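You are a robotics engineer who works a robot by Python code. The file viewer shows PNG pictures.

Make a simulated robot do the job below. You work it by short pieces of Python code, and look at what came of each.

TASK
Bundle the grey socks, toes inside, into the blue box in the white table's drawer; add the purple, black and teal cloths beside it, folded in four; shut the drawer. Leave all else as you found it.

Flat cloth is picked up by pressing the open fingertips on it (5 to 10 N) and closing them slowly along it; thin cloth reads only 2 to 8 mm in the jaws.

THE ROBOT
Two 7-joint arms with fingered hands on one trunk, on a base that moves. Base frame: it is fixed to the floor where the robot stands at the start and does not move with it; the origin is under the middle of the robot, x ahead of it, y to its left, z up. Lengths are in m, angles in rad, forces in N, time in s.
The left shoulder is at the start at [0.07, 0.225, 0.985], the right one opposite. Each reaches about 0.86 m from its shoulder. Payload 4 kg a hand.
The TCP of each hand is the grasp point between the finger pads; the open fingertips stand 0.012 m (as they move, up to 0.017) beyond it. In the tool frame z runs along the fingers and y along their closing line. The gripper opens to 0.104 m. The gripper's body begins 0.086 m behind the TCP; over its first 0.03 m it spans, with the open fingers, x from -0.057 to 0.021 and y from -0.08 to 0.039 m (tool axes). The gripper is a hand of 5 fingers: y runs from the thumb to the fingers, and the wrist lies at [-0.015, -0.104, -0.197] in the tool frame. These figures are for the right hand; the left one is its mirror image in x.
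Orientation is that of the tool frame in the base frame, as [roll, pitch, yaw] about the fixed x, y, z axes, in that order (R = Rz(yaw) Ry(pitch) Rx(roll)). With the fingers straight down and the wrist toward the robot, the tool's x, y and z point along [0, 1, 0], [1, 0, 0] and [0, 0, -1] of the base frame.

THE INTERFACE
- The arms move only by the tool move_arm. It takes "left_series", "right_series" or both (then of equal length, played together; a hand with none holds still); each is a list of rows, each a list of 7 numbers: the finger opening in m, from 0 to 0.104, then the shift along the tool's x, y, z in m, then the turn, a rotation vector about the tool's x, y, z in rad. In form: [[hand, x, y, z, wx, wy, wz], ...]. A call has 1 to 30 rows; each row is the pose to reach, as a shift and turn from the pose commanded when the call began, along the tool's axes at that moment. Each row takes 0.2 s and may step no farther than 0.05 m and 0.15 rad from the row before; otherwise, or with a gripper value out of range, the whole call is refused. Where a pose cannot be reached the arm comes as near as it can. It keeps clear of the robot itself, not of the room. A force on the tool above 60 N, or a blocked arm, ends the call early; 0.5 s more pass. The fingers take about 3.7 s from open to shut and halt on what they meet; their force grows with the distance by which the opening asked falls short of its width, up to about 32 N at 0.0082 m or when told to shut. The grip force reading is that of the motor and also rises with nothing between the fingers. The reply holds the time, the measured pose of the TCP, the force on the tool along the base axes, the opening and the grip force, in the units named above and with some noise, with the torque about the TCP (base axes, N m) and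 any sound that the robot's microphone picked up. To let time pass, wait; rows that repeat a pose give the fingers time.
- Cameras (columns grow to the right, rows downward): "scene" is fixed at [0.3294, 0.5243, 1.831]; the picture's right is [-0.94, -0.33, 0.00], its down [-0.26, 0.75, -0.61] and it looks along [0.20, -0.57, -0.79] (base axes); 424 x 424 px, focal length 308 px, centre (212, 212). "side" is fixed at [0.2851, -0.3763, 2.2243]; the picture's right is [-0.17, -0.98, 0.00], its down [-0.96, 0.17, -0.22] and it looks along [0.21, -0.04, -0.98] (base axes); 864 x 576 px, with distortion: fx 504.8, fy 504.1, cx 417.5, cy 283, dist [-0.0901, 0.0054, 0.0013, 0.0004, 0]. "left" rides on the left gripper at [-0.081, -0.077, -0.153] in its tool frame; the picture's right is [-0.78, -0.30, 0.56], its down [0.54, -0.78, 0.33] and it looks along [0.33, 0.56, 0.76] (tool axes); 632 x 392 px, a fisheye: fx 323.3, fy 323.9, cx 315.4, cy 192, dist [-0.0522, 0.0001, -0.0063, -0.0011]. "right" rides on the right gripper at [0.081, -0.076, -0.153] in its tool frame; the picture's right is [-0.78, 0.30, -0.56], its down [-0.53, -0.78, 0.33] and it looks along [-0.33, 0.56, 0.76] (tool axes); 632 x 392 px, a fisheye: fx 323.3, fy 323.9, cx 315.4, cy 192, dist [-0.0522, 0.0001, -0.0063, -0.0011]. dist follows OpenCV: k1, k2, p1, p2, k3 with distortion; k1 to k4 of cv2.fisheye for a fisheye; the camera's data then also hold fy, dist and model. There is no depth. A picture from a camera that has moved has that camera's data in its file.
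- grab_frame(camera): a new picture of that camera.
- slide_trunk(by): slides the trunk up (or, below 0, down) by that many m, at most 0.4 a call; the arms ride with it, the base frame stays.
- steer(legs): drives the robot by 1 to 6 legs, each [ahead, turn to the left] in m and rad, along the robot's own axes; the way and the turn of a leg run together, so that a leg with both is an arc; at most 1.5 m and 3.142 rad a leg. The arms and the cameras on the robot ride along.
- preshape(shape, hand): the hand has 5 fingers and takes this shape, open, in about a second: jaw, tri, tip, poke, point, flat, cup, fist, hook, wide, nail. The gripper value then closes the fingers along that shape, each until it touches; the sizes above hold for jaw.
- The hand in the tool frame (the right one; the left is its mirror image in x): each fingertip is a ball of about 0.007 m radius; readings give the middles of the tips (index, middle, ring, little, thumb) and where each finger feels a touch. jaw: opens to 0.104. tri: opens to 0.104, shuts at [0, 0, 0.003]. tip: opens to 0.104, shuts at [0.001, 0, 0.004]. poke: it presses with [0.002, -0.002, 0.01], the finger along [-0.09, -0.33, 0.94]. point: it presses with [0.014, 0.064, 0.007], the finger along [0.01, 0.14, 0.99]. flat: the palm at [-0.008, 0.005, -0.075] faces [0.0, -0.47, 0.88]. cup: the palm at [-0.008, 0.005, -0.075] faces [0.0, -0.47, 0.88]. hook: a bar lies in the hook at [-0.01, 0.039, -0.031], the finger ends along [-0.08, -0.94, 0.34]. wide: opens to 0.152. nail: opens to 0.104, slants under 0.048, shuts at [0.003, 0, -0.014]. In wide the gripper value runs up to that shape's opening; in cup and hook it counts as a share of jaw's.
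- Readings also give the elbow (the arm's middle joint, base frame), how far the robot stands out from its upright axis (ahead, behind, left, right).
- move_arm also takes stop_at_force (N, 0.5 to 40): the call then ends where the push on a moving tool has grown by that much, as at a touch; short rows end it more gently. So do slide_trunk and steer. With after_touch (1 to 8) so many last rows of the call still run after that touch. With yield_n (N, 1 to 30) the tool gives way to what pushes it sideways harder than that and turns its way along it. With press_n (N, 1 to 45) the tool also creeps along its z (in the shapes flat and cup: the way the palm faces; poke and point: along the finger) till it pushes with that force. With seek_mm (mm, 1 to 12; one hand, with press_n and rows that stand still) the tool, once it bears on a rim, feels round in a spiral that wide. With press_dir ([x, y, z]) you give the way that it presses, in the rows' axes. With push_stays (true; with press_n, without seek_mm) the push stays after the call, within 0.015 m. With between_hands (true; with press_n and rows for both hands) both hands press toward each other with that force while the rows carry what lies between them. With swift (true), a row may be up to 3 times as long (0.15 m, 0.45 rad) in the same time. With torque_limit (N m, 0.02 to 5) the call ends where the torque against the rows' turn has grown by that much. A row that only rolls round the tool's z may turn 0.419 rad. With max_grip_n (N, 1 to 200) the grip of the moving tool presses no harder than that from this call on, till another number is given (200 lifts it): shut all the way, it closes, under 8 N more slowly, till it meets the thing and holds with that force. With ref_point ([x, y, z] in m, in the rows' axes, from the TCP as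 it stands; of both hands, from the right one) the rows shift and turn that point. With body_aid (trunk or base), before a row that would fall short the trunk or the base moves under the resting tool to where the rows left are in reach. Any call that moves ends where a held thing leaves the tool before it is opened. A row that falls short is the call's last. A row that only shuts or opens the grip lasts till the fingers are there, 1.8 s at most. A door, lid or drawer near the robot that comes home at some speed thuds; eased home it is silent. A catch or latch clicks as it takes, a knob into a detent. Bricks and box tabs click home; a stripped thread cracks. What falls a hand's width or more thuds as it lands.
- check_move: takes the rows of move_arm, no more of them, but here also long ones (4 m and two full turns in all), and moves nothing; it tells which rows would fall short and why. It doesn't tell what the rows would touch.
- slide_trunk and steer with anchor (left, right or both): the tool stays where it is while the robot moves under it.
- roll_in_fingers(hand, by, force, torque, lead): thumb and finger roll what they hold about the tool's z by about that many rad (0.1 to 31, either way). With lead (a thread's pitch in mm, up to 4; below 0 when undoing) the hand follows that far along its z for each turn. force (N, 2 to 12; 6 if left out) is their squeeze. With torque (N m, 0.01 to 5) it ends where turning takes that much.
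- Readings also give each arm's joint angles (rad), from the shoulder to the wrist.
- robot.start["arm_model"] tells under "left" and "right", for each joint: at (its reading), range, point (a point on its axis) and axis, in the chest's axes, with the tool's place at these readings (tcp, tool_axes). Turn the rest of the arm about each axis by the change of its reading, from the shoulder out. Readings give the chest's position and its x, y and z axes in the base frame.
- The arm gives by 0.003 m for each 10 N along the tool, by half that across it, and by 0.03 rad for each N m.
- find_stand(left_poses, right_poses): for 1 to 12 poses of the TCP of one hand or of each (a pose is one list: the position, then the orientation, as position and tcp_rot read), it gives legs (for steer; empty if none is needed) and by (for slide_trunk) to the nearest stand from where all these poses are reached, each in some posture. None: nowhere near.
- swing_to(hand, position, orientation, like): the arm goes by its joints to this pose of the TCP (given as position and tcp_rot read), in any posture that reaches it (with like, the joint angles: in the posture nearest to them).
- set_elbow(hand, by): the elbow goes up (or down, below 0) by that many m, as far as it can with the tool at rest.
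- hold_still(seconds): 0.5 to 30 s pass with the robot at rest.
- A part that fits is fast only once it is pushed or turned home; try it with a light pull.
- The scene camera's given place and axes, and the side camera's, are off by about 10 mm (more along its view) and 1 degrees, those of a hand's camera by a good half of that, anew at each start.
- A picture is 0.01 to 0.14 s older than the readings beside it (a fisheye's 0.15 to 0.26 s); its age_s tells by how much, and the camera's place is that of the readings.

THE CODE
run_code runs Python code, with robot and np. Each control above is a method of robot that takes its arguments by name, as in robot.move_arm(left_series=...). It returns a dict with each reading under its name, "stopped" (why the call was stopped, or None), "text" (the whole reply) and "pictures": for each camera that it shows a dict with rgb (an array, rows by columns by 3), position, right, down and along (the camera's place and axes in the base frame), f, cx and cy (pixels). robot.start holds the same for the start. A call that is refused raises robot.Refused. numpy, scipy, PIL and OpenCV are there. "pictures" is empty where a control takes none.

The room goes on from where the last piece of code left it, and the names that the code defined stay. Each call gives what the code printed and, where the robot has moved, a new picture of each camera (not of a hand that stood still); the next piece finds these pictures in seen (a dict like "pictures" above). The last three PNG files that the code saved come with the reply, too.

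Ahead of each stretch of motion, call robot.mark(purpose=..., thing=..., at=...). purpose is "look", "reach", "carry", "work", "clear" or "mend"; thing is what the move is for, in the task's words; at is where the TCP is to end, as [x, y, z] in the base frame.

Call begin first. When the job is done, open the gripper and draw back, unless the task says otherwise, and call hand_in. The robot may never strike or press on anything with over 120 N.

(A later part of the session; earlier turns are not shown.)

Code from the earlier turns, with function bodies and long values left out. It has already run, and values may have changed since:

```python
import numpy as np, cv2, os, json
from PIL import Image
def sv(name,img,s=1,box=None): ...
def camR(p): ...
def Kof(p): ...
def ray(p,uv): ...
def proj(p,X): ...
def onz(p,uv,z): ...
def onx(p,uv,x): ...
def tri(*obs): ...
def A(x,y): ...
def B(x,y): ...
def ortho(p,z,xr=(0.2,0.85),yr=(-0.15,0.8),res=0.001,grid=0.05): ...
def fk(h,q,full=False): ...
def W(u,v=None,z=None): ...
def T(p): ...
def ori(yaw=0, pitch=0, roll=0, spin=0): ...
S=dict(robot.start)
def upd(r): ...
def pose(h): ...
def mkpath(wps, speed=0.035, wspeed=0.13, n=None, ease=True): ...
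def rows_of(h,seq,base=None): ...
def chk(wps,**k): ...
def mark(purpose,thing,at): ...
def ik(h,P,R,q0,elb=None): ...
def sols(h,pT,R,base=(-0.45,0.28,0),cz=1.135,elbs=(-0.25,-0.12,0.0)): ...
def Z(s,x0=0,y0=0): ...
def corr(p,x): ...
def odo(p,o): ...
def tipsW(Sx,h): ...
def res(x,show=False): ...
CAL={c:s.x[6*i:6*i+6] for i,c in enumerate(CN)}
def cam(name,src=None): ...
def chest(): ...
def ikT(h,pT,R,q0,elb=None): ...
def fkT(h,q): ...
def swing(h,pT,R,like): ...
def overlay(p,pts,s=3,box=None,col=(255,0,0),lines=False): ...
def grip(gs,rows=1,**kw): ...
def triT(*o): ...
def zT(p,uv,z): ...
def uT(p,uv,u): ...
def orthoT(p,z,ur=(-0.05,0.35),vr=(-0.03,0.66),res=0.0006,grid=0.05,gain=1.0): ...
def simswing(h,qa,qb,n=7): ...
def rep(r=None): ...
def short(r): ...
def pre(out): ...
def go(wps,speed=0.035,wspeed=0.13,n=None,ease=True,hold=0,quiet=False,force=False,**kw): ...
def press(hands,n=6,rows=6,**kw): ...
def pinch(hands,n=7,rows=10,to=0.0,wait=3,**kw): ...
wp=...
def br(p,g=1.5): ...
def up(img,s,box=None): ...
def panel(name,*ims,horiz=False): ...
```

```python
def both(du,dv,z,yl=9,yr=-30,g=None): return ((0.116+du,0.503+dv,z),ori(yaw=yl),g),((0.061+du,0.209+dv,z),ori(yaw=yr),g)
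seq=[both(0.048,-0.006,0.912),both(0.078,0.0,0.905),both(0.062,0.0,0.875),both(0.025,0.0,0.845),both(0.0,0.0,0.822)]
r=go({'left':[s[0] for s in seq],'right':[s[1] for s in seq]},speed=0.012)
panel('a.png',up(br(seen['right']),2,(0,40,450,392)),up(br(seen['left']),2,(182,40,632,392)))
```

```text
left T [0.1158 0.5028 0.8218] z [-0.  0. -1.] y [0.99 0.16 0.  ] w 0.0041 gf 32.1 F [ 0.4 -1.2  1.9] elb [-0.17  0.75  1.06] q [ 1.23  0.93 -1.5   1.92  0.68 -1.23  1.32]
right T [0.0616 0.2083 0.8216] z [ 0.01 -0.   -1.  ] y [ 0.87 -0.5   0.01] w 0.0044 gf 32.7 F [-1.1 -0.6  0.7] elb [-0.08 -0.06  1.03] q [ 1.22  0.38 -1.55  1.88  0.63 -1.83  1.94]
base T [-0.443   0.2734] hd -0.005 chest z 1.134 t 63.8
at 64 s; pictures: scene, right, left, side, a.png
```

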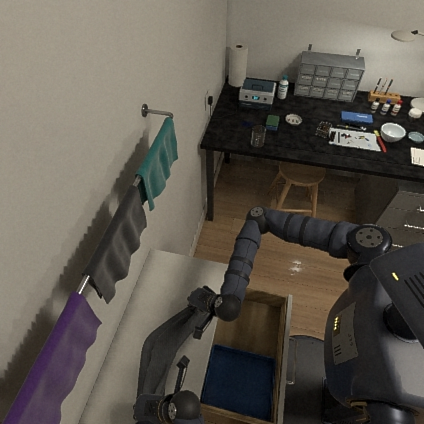

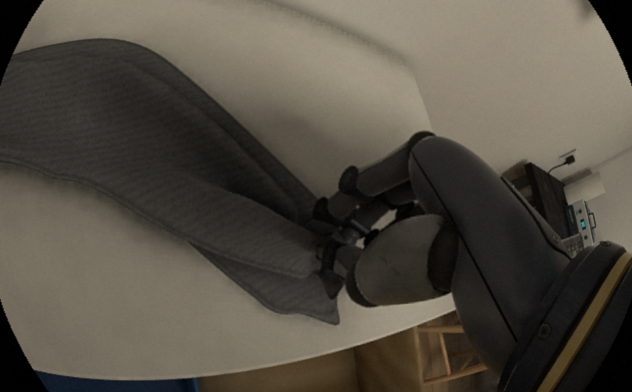

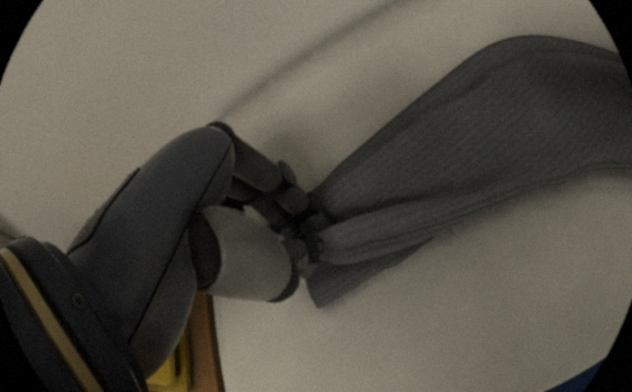

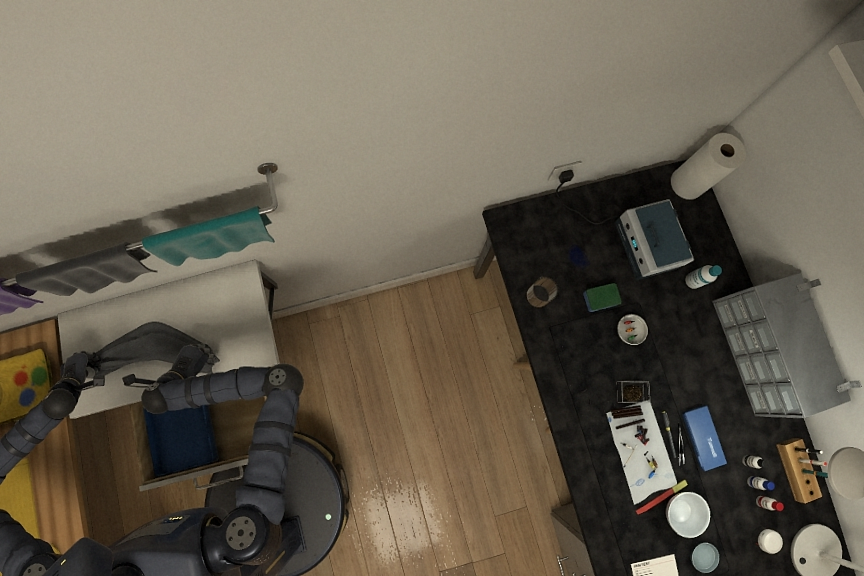

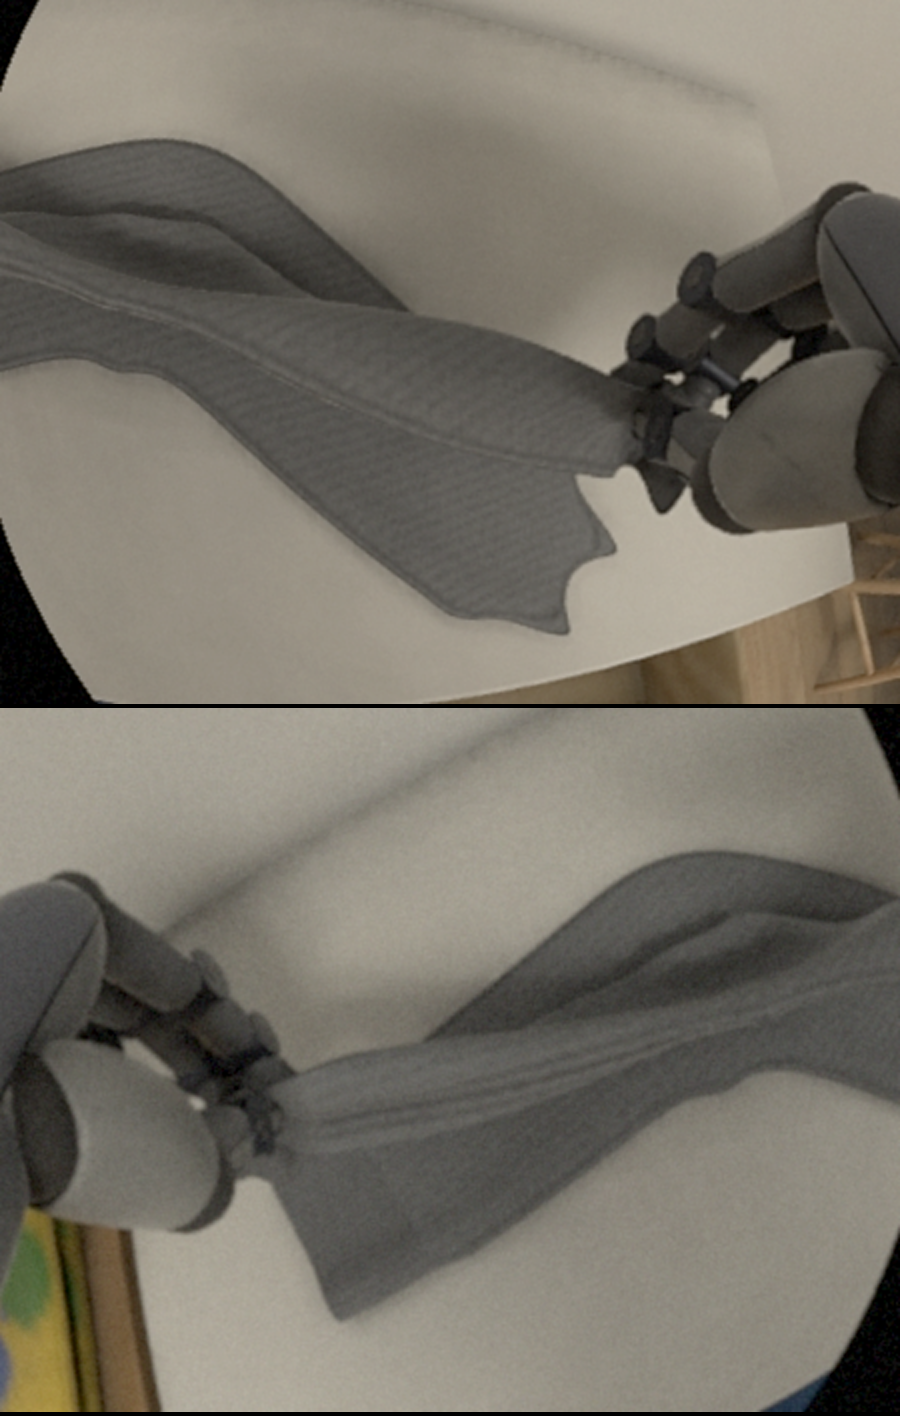

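```python
mark('clear','grey socks',(0.10,0.53,0.92))
r=go({'left':[((0.117,0.503,0.818),None,0.012),((0.117,0.503,0.818),None,0.042)],'right':[((0.062,0.209,0.818),None,0.012),((0.062,0.209,0.818),None,0.042)]},n=9,ease=False,hold=1,quiet=True)
mark('reach','toes of the grey socks',(0.05,0.195,0.815))
r=go({'left':[((0.115,0.505,0.85),ori(yaw=5),0.046),((0.10,0.54,0.90),ori(yaw=-35),0.046),((0.10,0.55,0.91),ori(yaw=-60),0.046)],
      'right':[((0.06,0.207,0.85),ori(yaw=-25),0.046),((0.05,0.195,0.865),ori(yaw=20),0.046),((0.046,0.19,0.86),ori(yaw=50),0.046)]},speed=0.025)
```

```text
left T [0.1007 0.55   0.9106] z [ 0.   -0.01 -1.  ] y [ 0.5  -0.87  0.01] w 0.0448 gf 0.1 F [-0.8 -1.3 -0.9] elb [-0.22  0.79  1.11] q [ 1.39  1.14 -1.41  1.66  1.86 -1.02 -0.63]
right T [0.0463 0.1896 0.8597] z [ 0.  0. -1.] y [0.64 0.77 0.  ] w 0.0448 gf 0.1 F [-1.  -0.2  1.4] elb [-0.14 -0.18  1.09] q [ 1.4   0.82 -1.62  2.01  1.13 -0.86  0.44]
base T [-0.443   0.2734] hd -0.005 chest z 1.1336 t 70.1
at 70 s; pictures: scene, right, left, side
```

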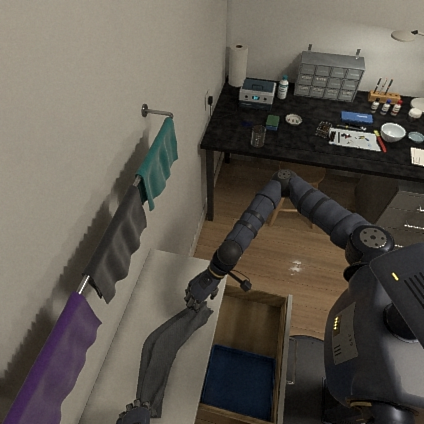

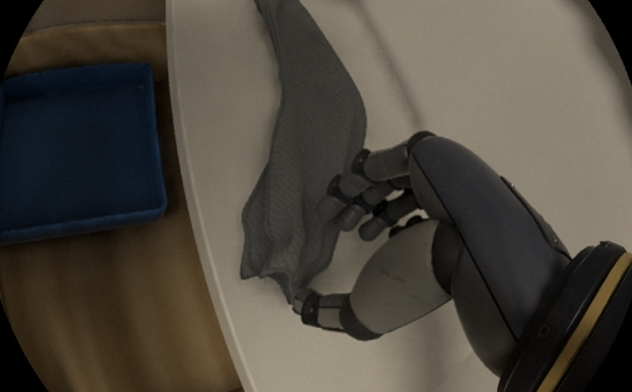

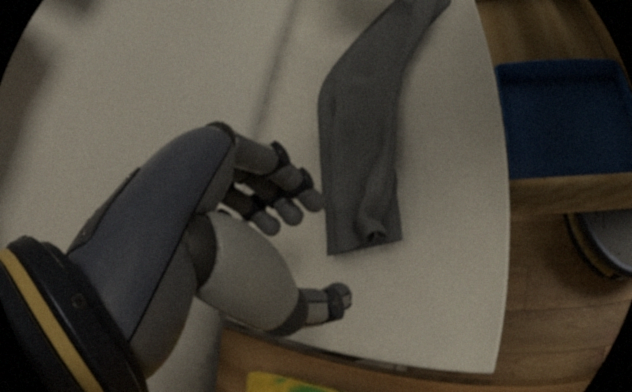

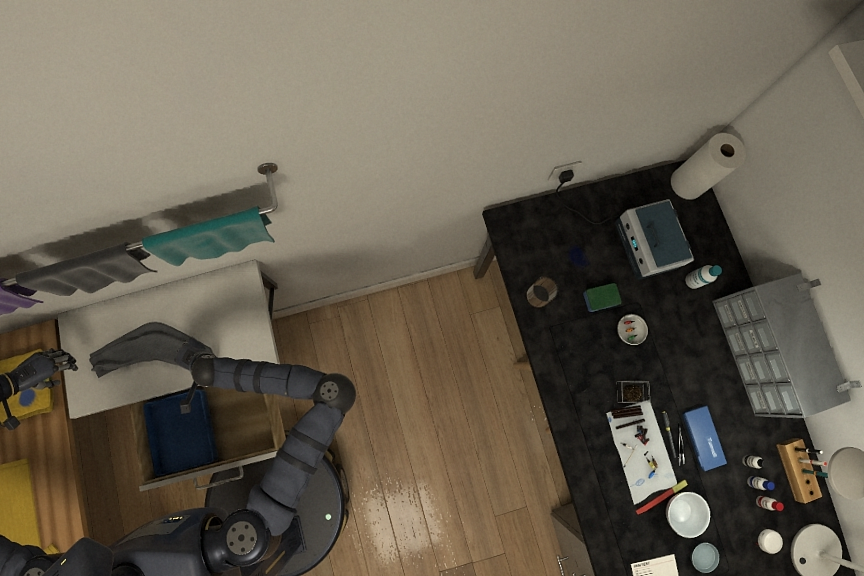

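```python
panel('a.png',up(br(seen['right'],1.8),3.2,(200,60,400,330)),up(br(seen['left'],1.8),3.2,(270,20,470,290)),horiz=True)
panel('b.png',orthoT(cam('right'),0.806,(0,0.25),(0.1,0.6),gain=1.8),orthoT(cam('left'),0.806,(0,0.25),(0.1,0.6),gain=1.8))
```

```text
at 70 s; pictures: a.png, b.png
```

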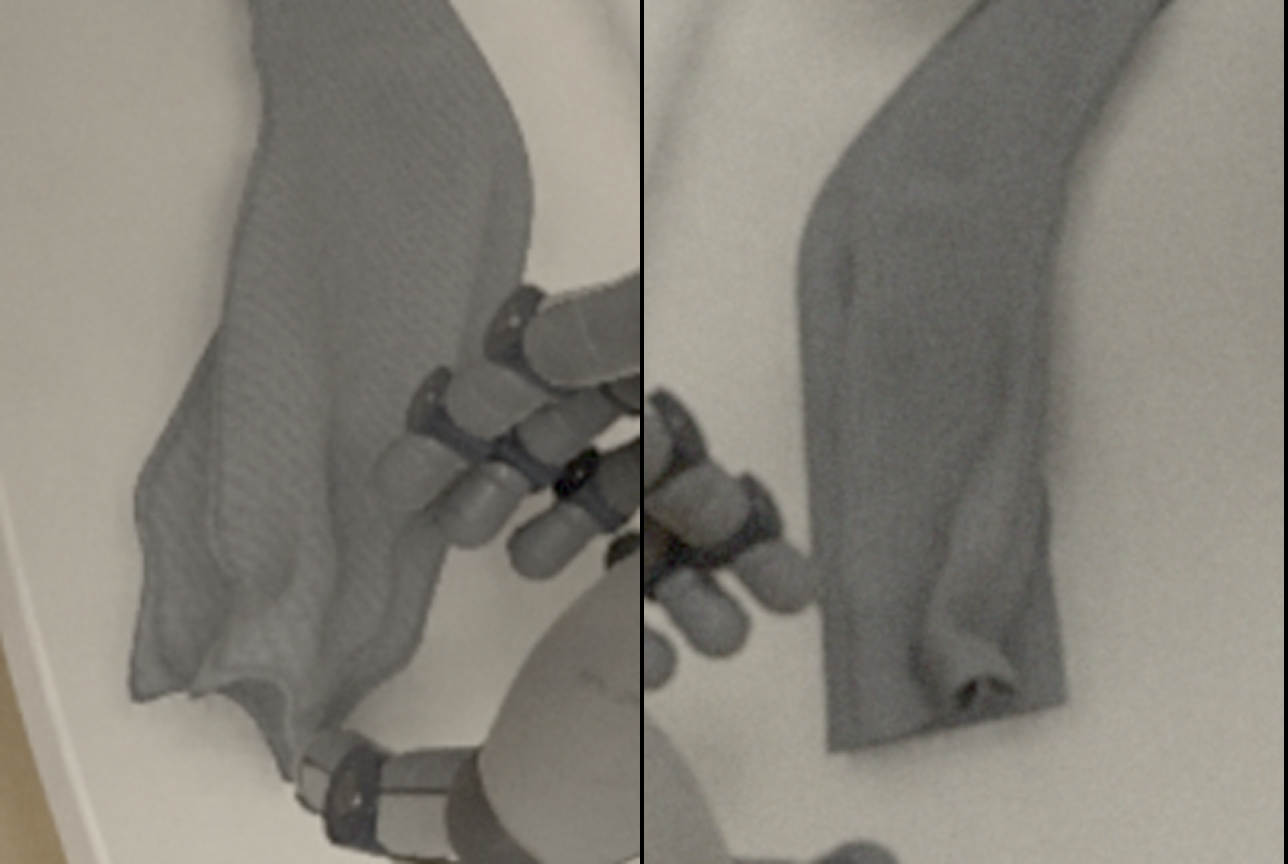

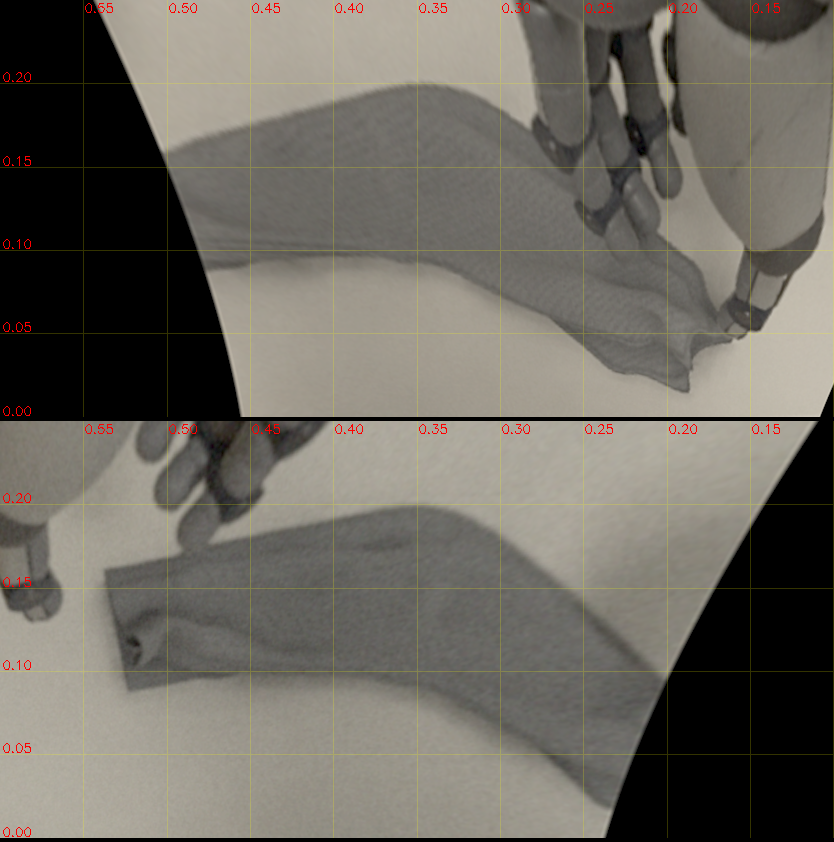

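```python
r=go({'right':[((0.047,0.194,0.838),ori(yaw=50,pitch=6),0.048),((0.048,0.196,0.819),ori(yaw=50,pitch=6),0.048)]},speed=0.015,quiet=True)
r=pinch(['right'],7,10,wait=7)
print(S['right_fingertips'])
```

```text
left T [0.0998 0.5499 0.911 ] z [ 0.   -0.01 -1.  ] y [ 0.5  -0.87  0.01] w 0.0448 gf 0.0 F [ 1.3  0.5 -1.1] elb [-0.22  0.79  1.11] q [ 1.39  1.14 -1.41  1.66  1.86 -1.02 -0.63]
right T [0.0475 0.198  0.813 ] z [ 0.07  0.09 -0.99] y [0.64 0.76 0.11] w 0.0048 gf 32.1 F [-2.2 -0.4  7.6] elb [-0.15 -0.18  1.06] q [ 1.24  0.83 -1.62  1.98  0.92 -0.7   0.49]
base T [-0.443   0.2734] hd -0.005 chest z 1.1337 t 77.3
[[0.0106, 0.0097, 0.0043], [-0.0123, 0.0113, 0.0027], [-0.0276, 0.006, 0.0005], [-0.042, 0.0083, -0.0126], [0.0001, 0.0035, -0.0027]]
at 77 s; pictures: scene, right, side
```

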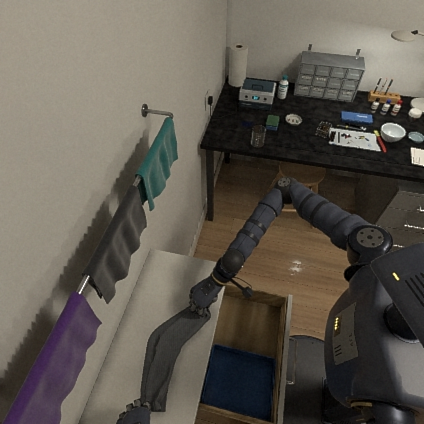

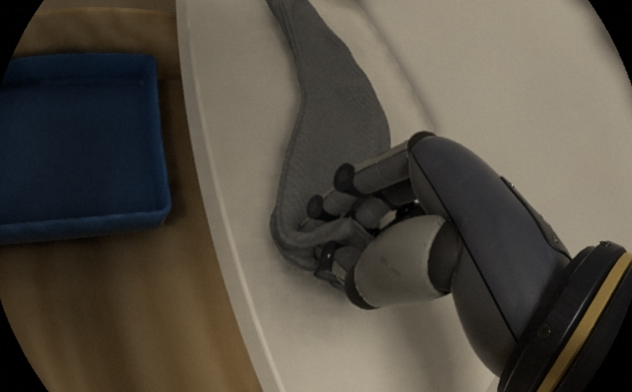

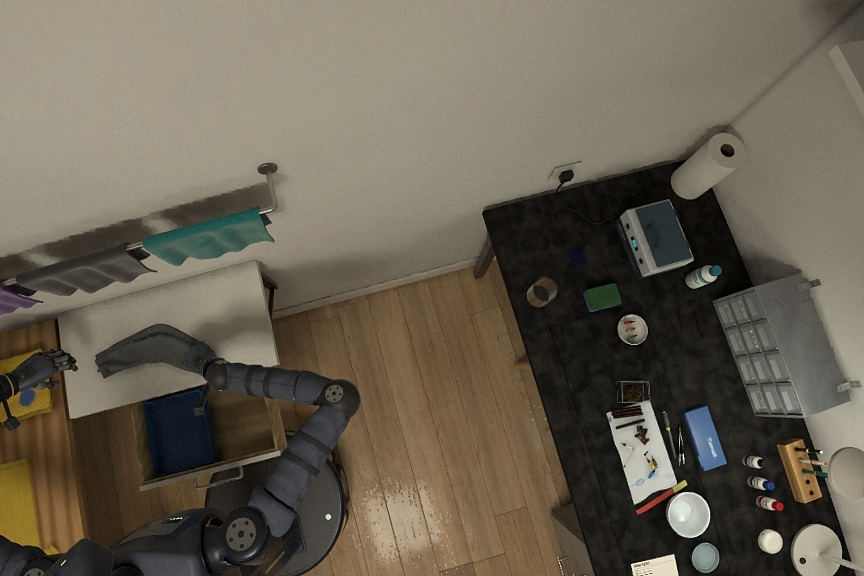

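```python
mark('work','fold the toes in',(0.13,0.318,0.83))
p0=np.array([0.0475,0.198,0.813]);d=np.array([0.57,0.82,0])
def arc(s,h): return p0+d*s+[0,0,h]
r=go({'right':[(arc(0.012,0.032),ori(yaw=51,pitch=4)),(arc(0.045,0.06),ori(yaw=53,pitch=0))]},speed=0.014)
```

```text
left T [0.1005 0.5498 0.9106] z [ 0.   -0.01 -1.  ] y [ 0.5  -0.87  0.01] w 0.0448 gf 0.2 F [-0.4 -0.9 -0.5] elb [-0.22  0.79  1.11] q [ 1.39  1.14 -1.41  1.66  1.86 -1.02 -0.63]
right T [0.0739 0.2345 0.8683] z [-0.01 -0.   -1.  ] y [ 0.61  0.79 -0.01] w 0.0037 gf 32.5 F [-1.2 -2.1 -0.6] elb [-0.11 -0.14  1.09] q [ 1.41  0.65 -1.58  1.86  1.21 -0.89  0.37]
base T [-0.443   0.2734] hd -0.005 chest z 1.1336 t 79.4
at 79 s; pictures: scene, right, side
```

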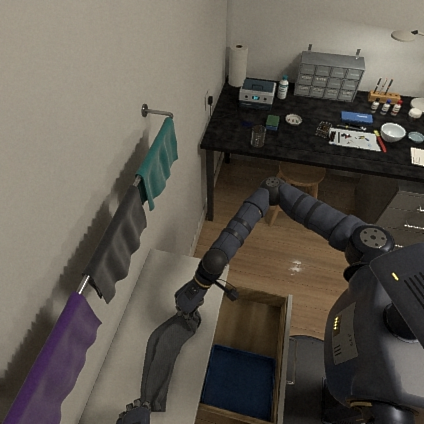

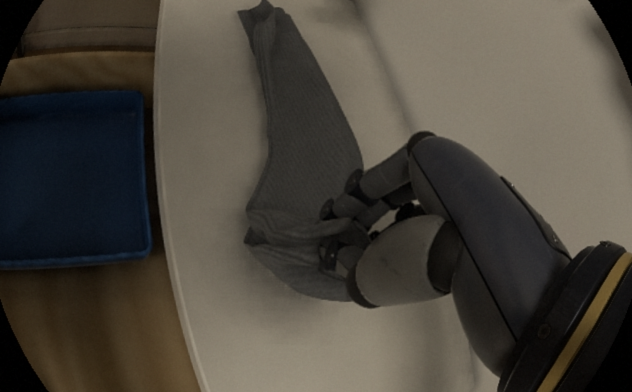

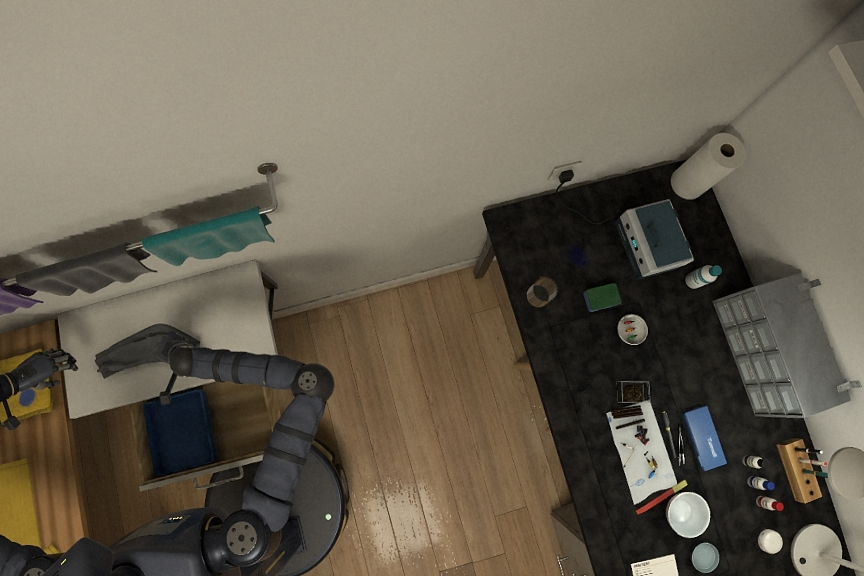

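```python
r=go({'right':[(arc(0.085,0.066),ori(yaw=55,pitch=-5)),(arc(0.122,0.05),ori(yaw=56,pitch=-10)),(arc(0.140,0.017),ori(yaw=56,pitch=-12))]},speed=0.014)
def look(*names):
    out={}
    for n in names:
        g=robot.grab_frame(camera=n)
        out[n]=corr(g['pictures'][n] if 'pictures' in g else g,CAL[n])
    return out
V=look('right','left')
panel('a.png',up(br(V['right'],1.8),3,(180,40,420,380)),up(br(V['left'],1.8),3,(270,0,470,290)),horiz=True)
```

```text
left T [0.1006 0.5499 0.9105] z [ 0.   -0.01 -1.  ] y [ 0.5  -0.87  0.01] w 0.0448 gf 0.0 F [ 0.2 -1.  -0.2] elb [-0.22  0.79  1.11] q [ 1.39  1.14 -1.41  1.66  1.86 -1.02 -0.63]
right T [0.1281 0.3127 0.8302] z [-0.11 -0.17 -0.98] y [ 0.55  0.81 -0.2 ] w 0.0033 gf 32.5 F [-1.5 -0.8  1.6] elb [-0.05 -0.01  1.08] q [ 1.42  0.23 -1.62  1.32  1.38 -1.02  0.14]
base T [-0.443   0.2734] hd -0.005 chest z 1.1328 t 81.9
at 82 s; pictures: scene, right, side, a.png
```

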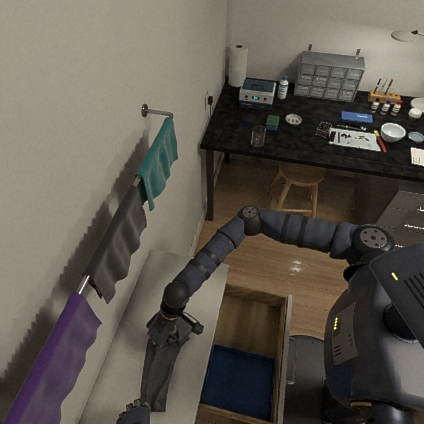

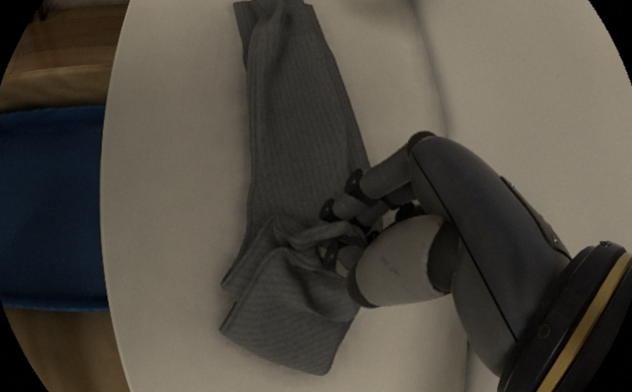

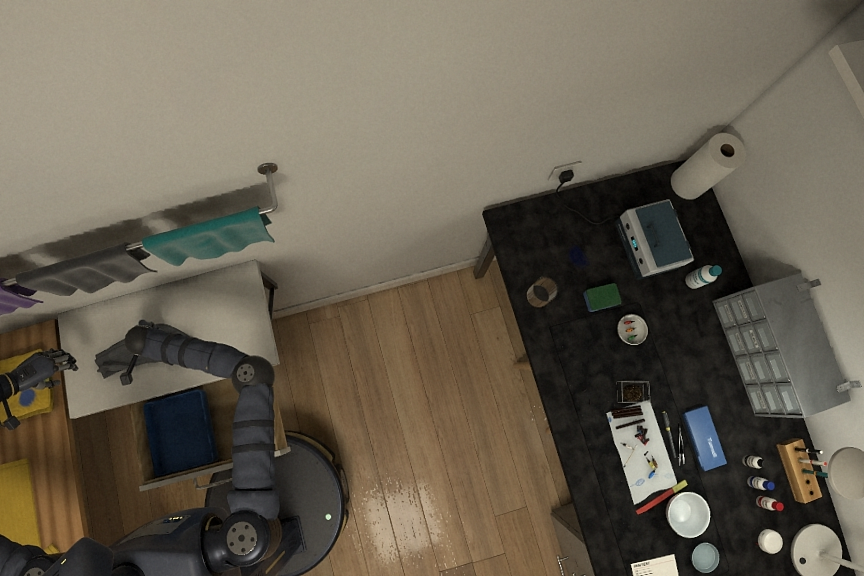

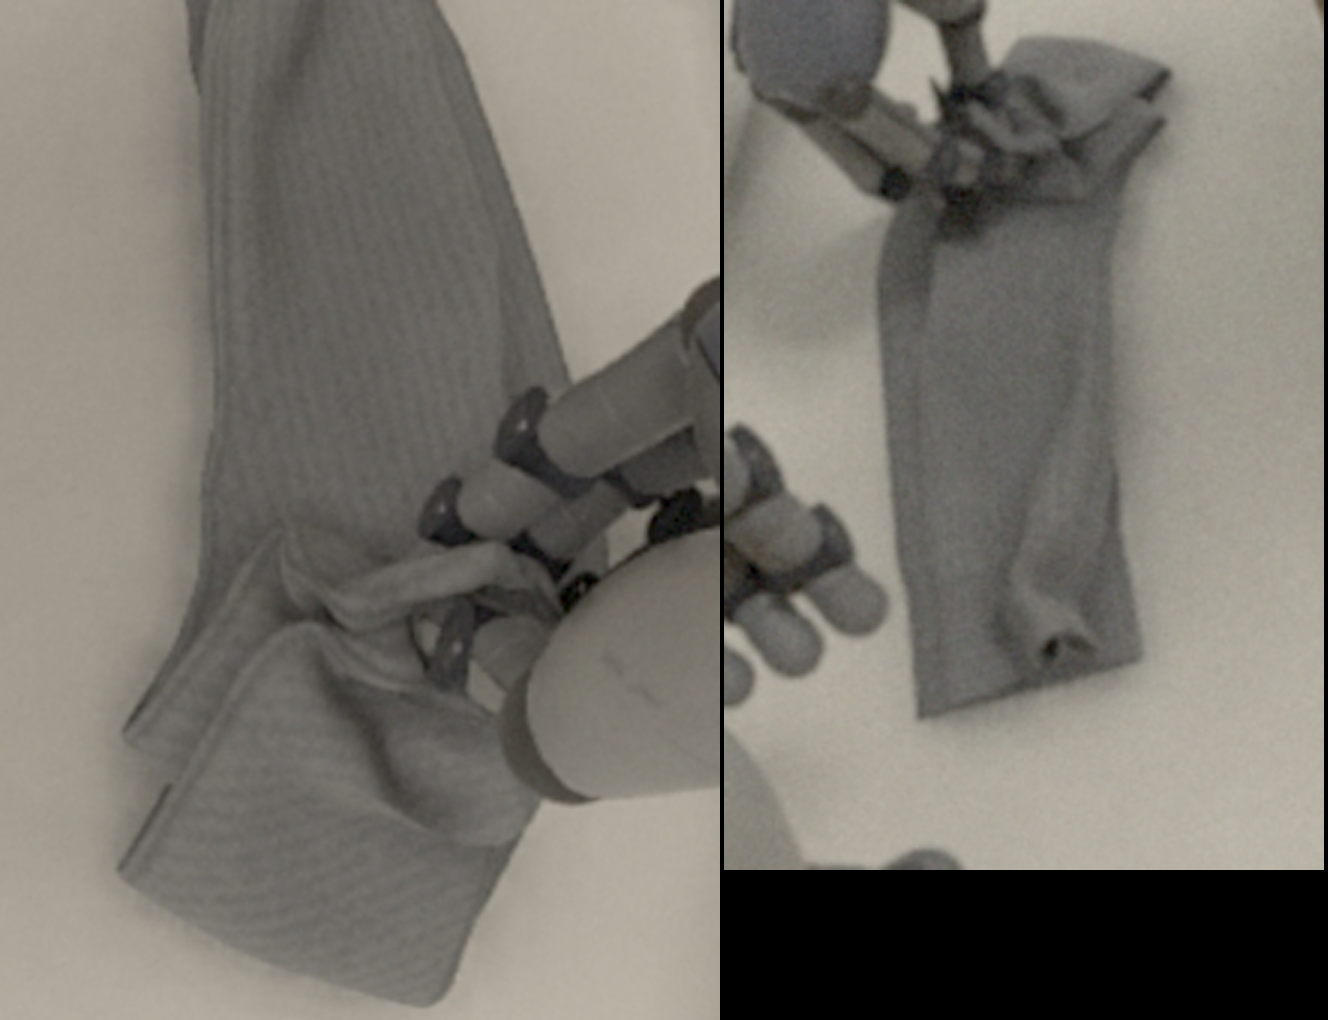

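```python
print(zT(V['right'],[(220,330),(326,374),(222,286)],0.806))
mark('clear','grey socks',(0.10,0.27,0.87))
r=grip({'right':0.028},1)
r=go({'right':[((0.126,0.31,0.862),ori(yaw=56,pitch=-8),0.036),((0.092,0.262,0.868),ori(yaw=52,pitch=8),0.046)]},speed=0.02)
V=look('right','left')
panel('a.png',up(br(V['right'],1.8),3,(180,40,420,380)),up(br(V['left'],1.8),3,(270,0,470,290)),horiz=True)
panel('b.png',orthoT(V['right'],0.808,(0,0.25),(0.15,0.6),gain=1.8),orthoT(V['left'],0.808,(0,0.25),(0.15,0.6),gain=1.8))
```

```text
[[0.0673 0.2711 0.806 ]
 [0.1352 0.2233 0.806 ]
 [0.0723 0.2978 0.806 ]]
left T [0.1006 0.5499 0.9104] z [ 0.   -0.01 -1.  ] y [ 0.5  -0.87  0.01] w 0.0448 gf 0.0 F [ 0.1 -0.9 -0.2] elb [-0.22  0.79  1.11] q [ 1.39  1.14 -1.41  1.66  1.86 -1.02 -0.63]
right T [0.128  0.3128 0.8304] z [-0.11 -0.17 -0.98] y [ 0.55  0.81 -0.2 ] w 0.0289 gf 0.1 F [-1.5 -0.8  1.4] elb [-0.05 -0.01  1.08] q [ 1.42  0.23 -1.62  1.32  1.38 -1.02  0.14]
base T [-0.443   0.2734] hd -0.005 chest z 1.1328 t 83.0
left T [0.1004 0.5497 0.9105] z [ 0.   -0.01 -1.  ] y [ 0.5  -0.87  0.01] w 0.0448 gf 0.0 F [-0.2 -1.1 -0.4] elb [-0.22  0.79  1.11] q [ 1.39  1.14 -1.41  1.66  1.86 -1.02 -0.63]
right T [0.0915 0.2618 0.8687] z [ 0.08  0.11 -0.99] y [0.61 0.78 0.14] w 0.0455 gf 0.1 F [-0.7  1.1 -0.5] elb [-0.1  -0.13  1.08] q [ 1.36  0.63 -1.57  1.84  1.07 -0.76  0.44]
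base T [-0.443   0.2734] hd -0.005 chest z 1.1338 t 84.8
at 85 s; pictures: scene, right, side, a.png, b.png
```

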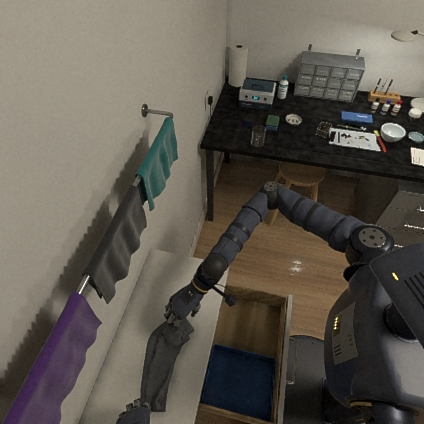

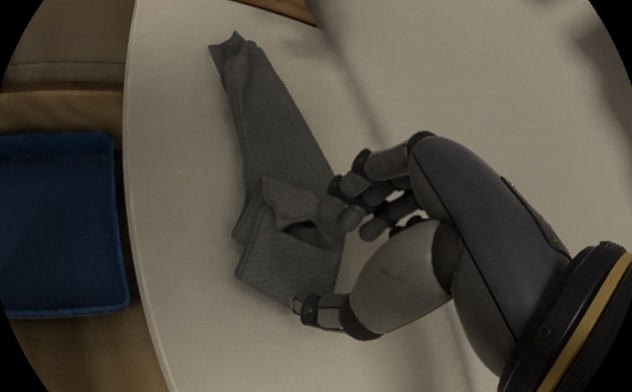

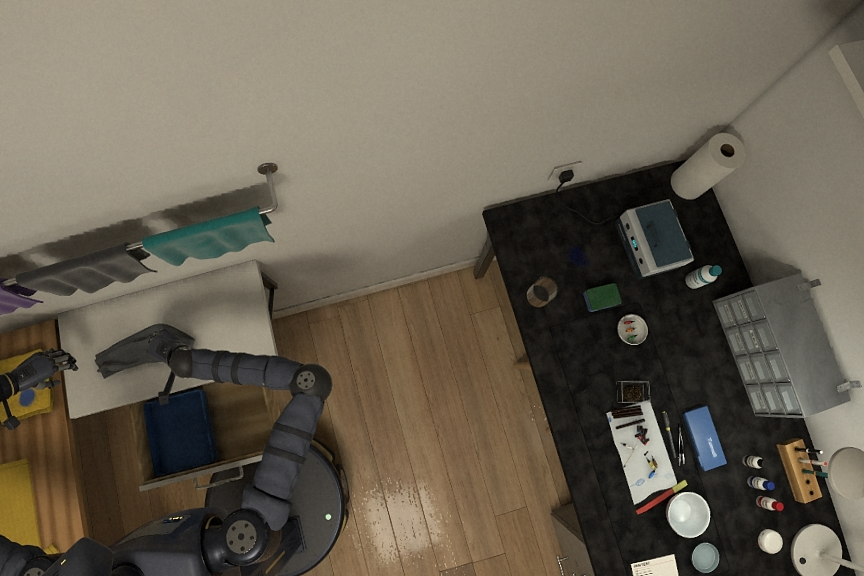

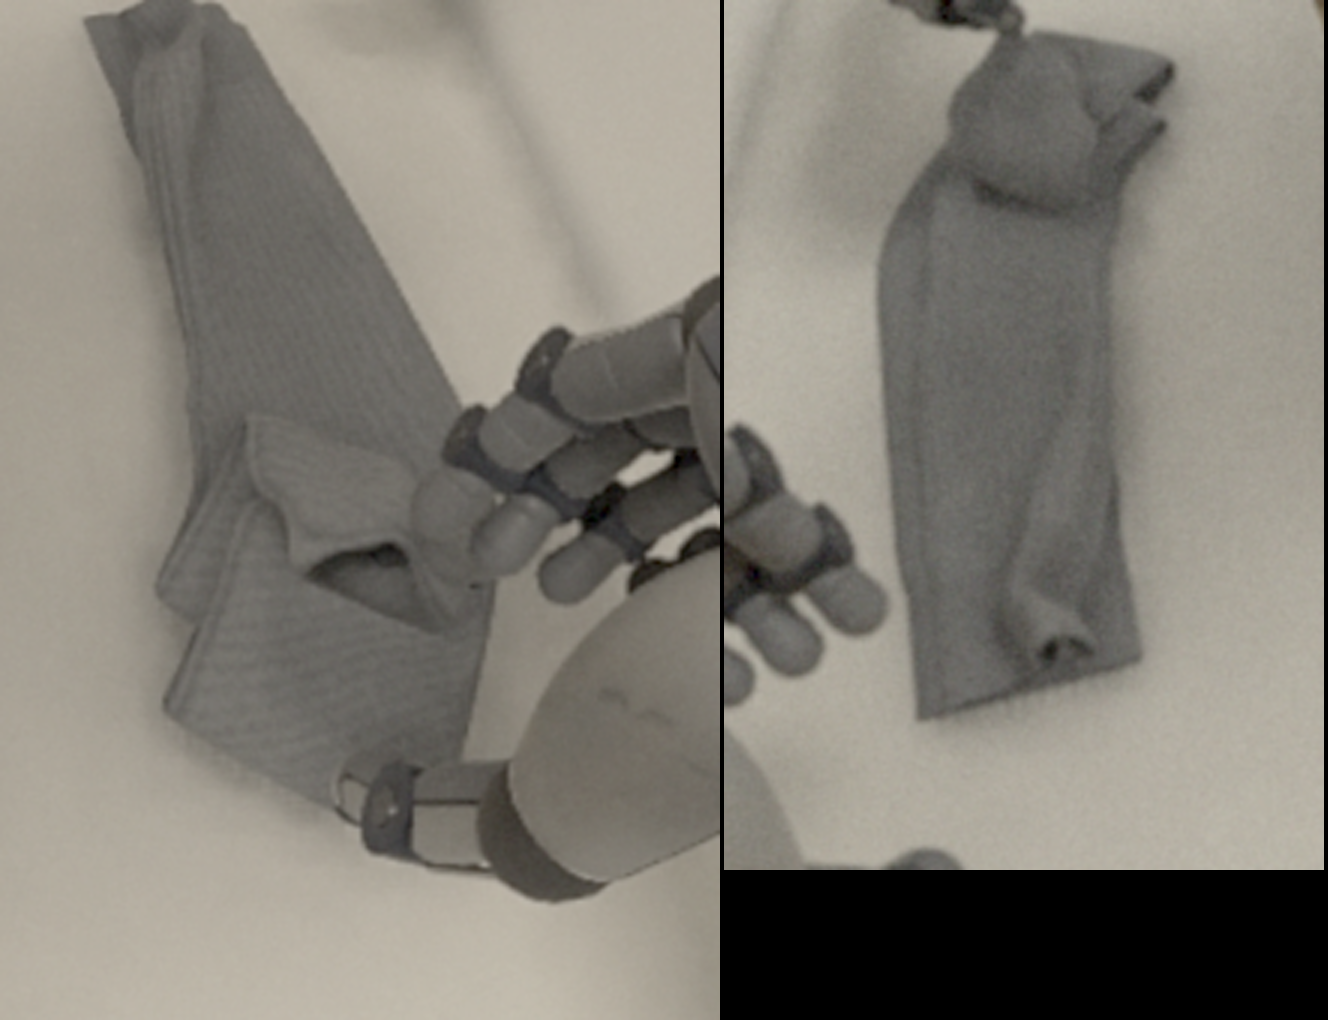

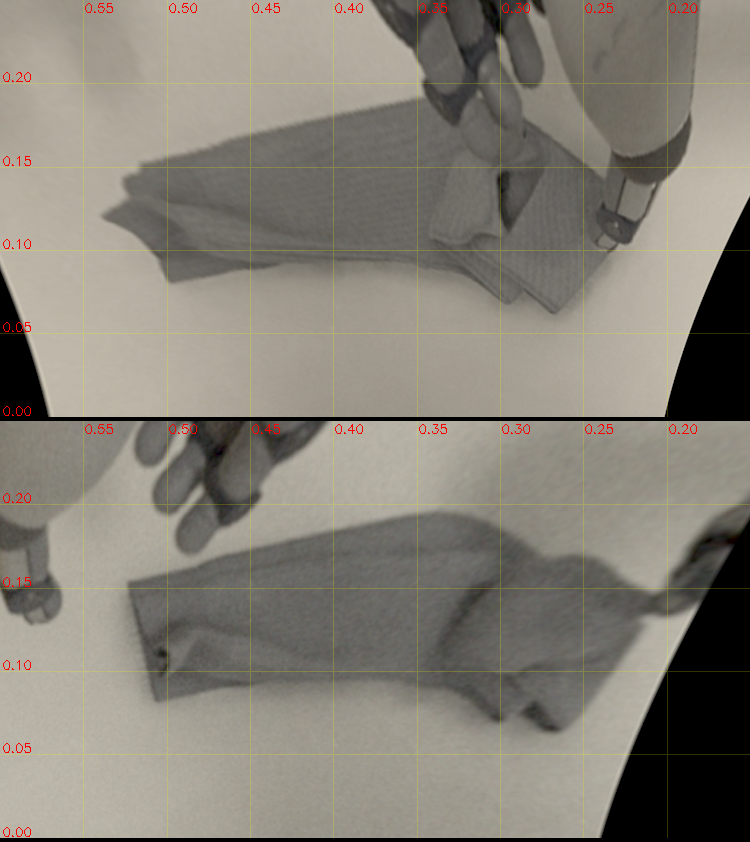

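```python
mark('reach','folded foot of the grey socks',(0.105,0.261,0.815))
r=go({'right':[((0.102,0.259,0.842),ori(yaw=55,pitch=10),0.04),((0.105,0.261,0.821),ori(yaw=55,pitch=10),0.04)]},speed=0.015,quiet=True)
r=pinch(['right'],7,9,wait=7)
V=look('right','left')
panel('a.png',up(br(V['right'],1.8),2.5,(180,0,420,340)),up(br(V['left'],1.8),2.5,(270,0,470,290)),horiz=True)
print(zT(V['left'],[(334,236),(409,217)],0.806))
```

```text
left T [0.0997 0.5502 0.9109] z [ 0.   -0.01 -1.  ] y [ 0.5  -0.87  0.01] w 0.0448 gf 0.0 F [-0.1 -1.3 -0.3] elb [-0.22  0.79  1.11] q [ 1.39  1.14 -1.41  1.66  1.86 -1.02 -0.63]
right T [0.1059 0.2648 0.8165] z [ 0.11  0.15 -0.98] y [0.56 0.81 0.18] w 0.0081 gf 31.6 F [-1.3  1.   7.6] elb [-0.11 -0.13  1.05] q [ 1.28  0.6  -1.62  1.72  1.06 -0.59  0.32]
base T [-0.443   0.2734] hd -0.005 chest z 1.133 t 91.7
[[0.155  0.5198 0.806 ]
 [0.0818 0.5042 0.806 ]]
at 92 s; pictures: scene, right, side, a.png
```

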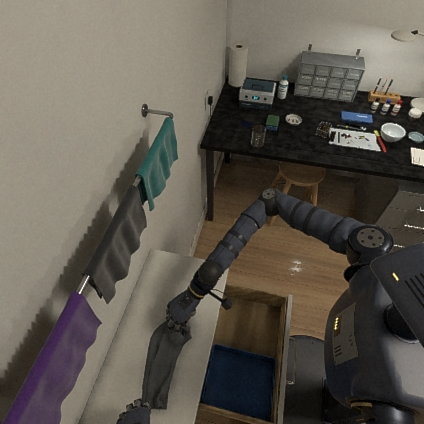

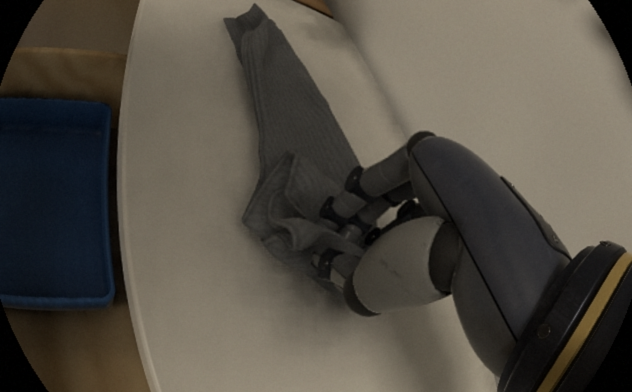

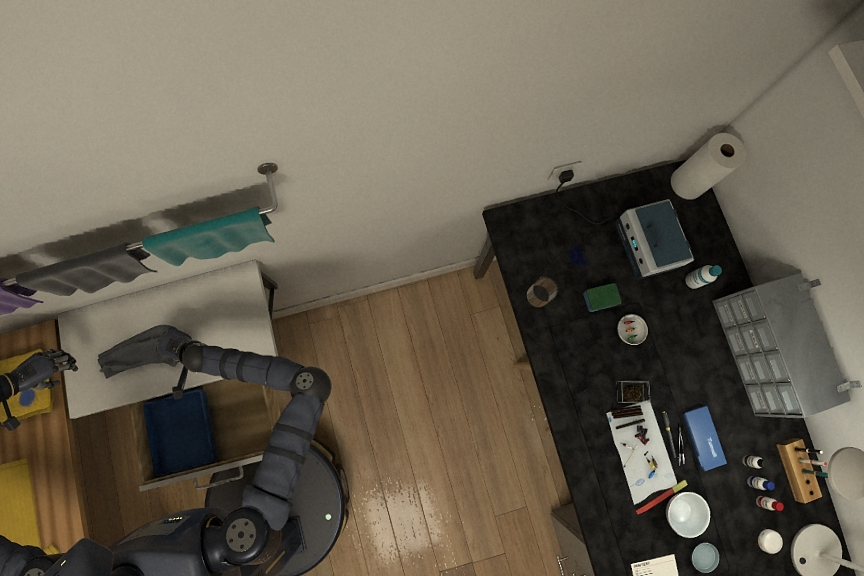

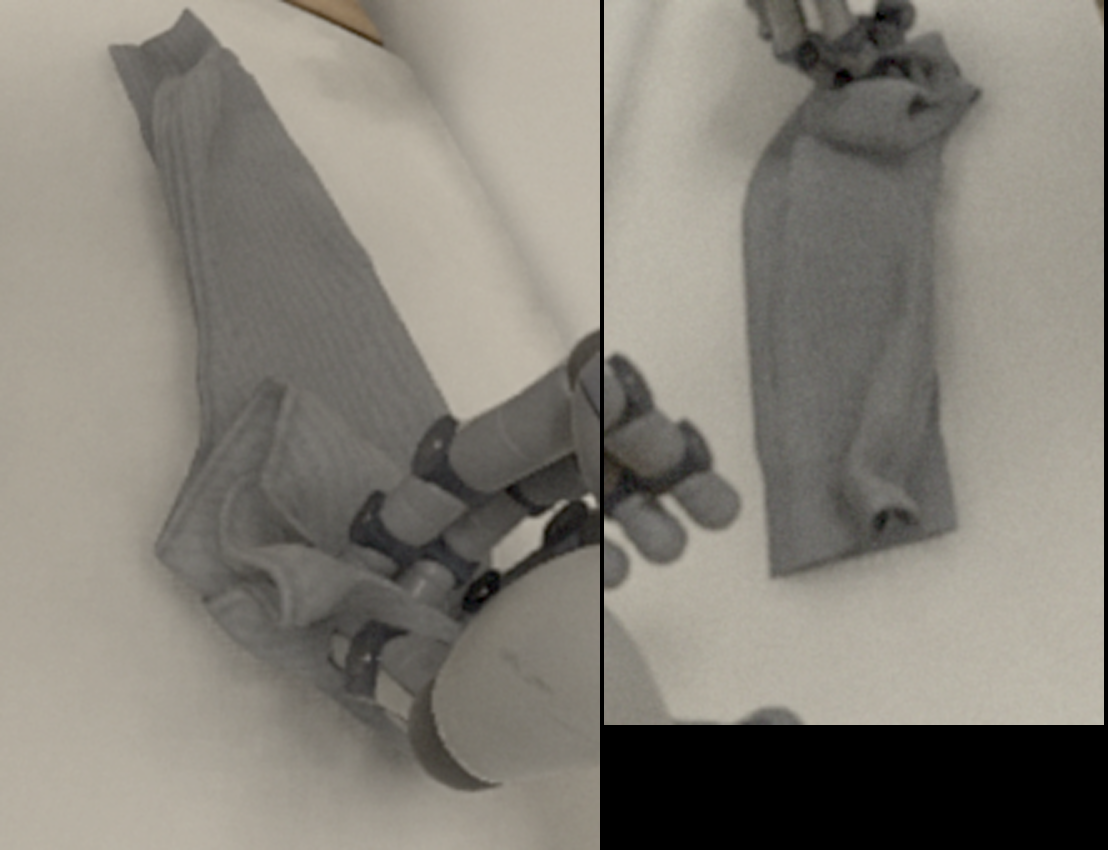

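```python
mark('work','roll the grey socks over their toes',(0.133,0.385,0.845))
r=go({'right':[((0.112,0.281,0.856),ori(yaw=60,pitch=6)),((0.127,0.32,0.886),ori(yaw=72,pitch=0))]},speed=0.014)
V=look('right','left')
panel('a.png',up(br(V['right'],1.8),2.5,(180,40,420,380)),up(br(V['left'],1.8),2.5,(270,0,470,290)),horiz=True)
```

```text
left T [0.1006 0.5499 0.9105] z [ 0.   -0.01 -1.  ] y [ 0.5  -0.87  0.01] w 0.0448 gf 0.3 F [ 0.  -1.  -0.4] elb [-0.22  0.79  1.11] q [ 1.39  1.14 -1.41  1.66  1.86 -1.02 -0.63]
right T [0.1278 0.3177 0.8799] z [-0.01 -0.01 -1.  ] y [ 0.31  0.95 -0.01] w 0.0007 gf 32.1 F [-1.2 -1.2 -0.6] elb [-0.06 -0.04  1.1 ] q [ 1.46  0.33 -1.57  1.39  1.63 -0.89 -0.26]
base T [-0.443   0.2734] hd -0.005 chest z 1.1347 t 94.0
at 94 s; pictures: scene, right, side, a.png
```

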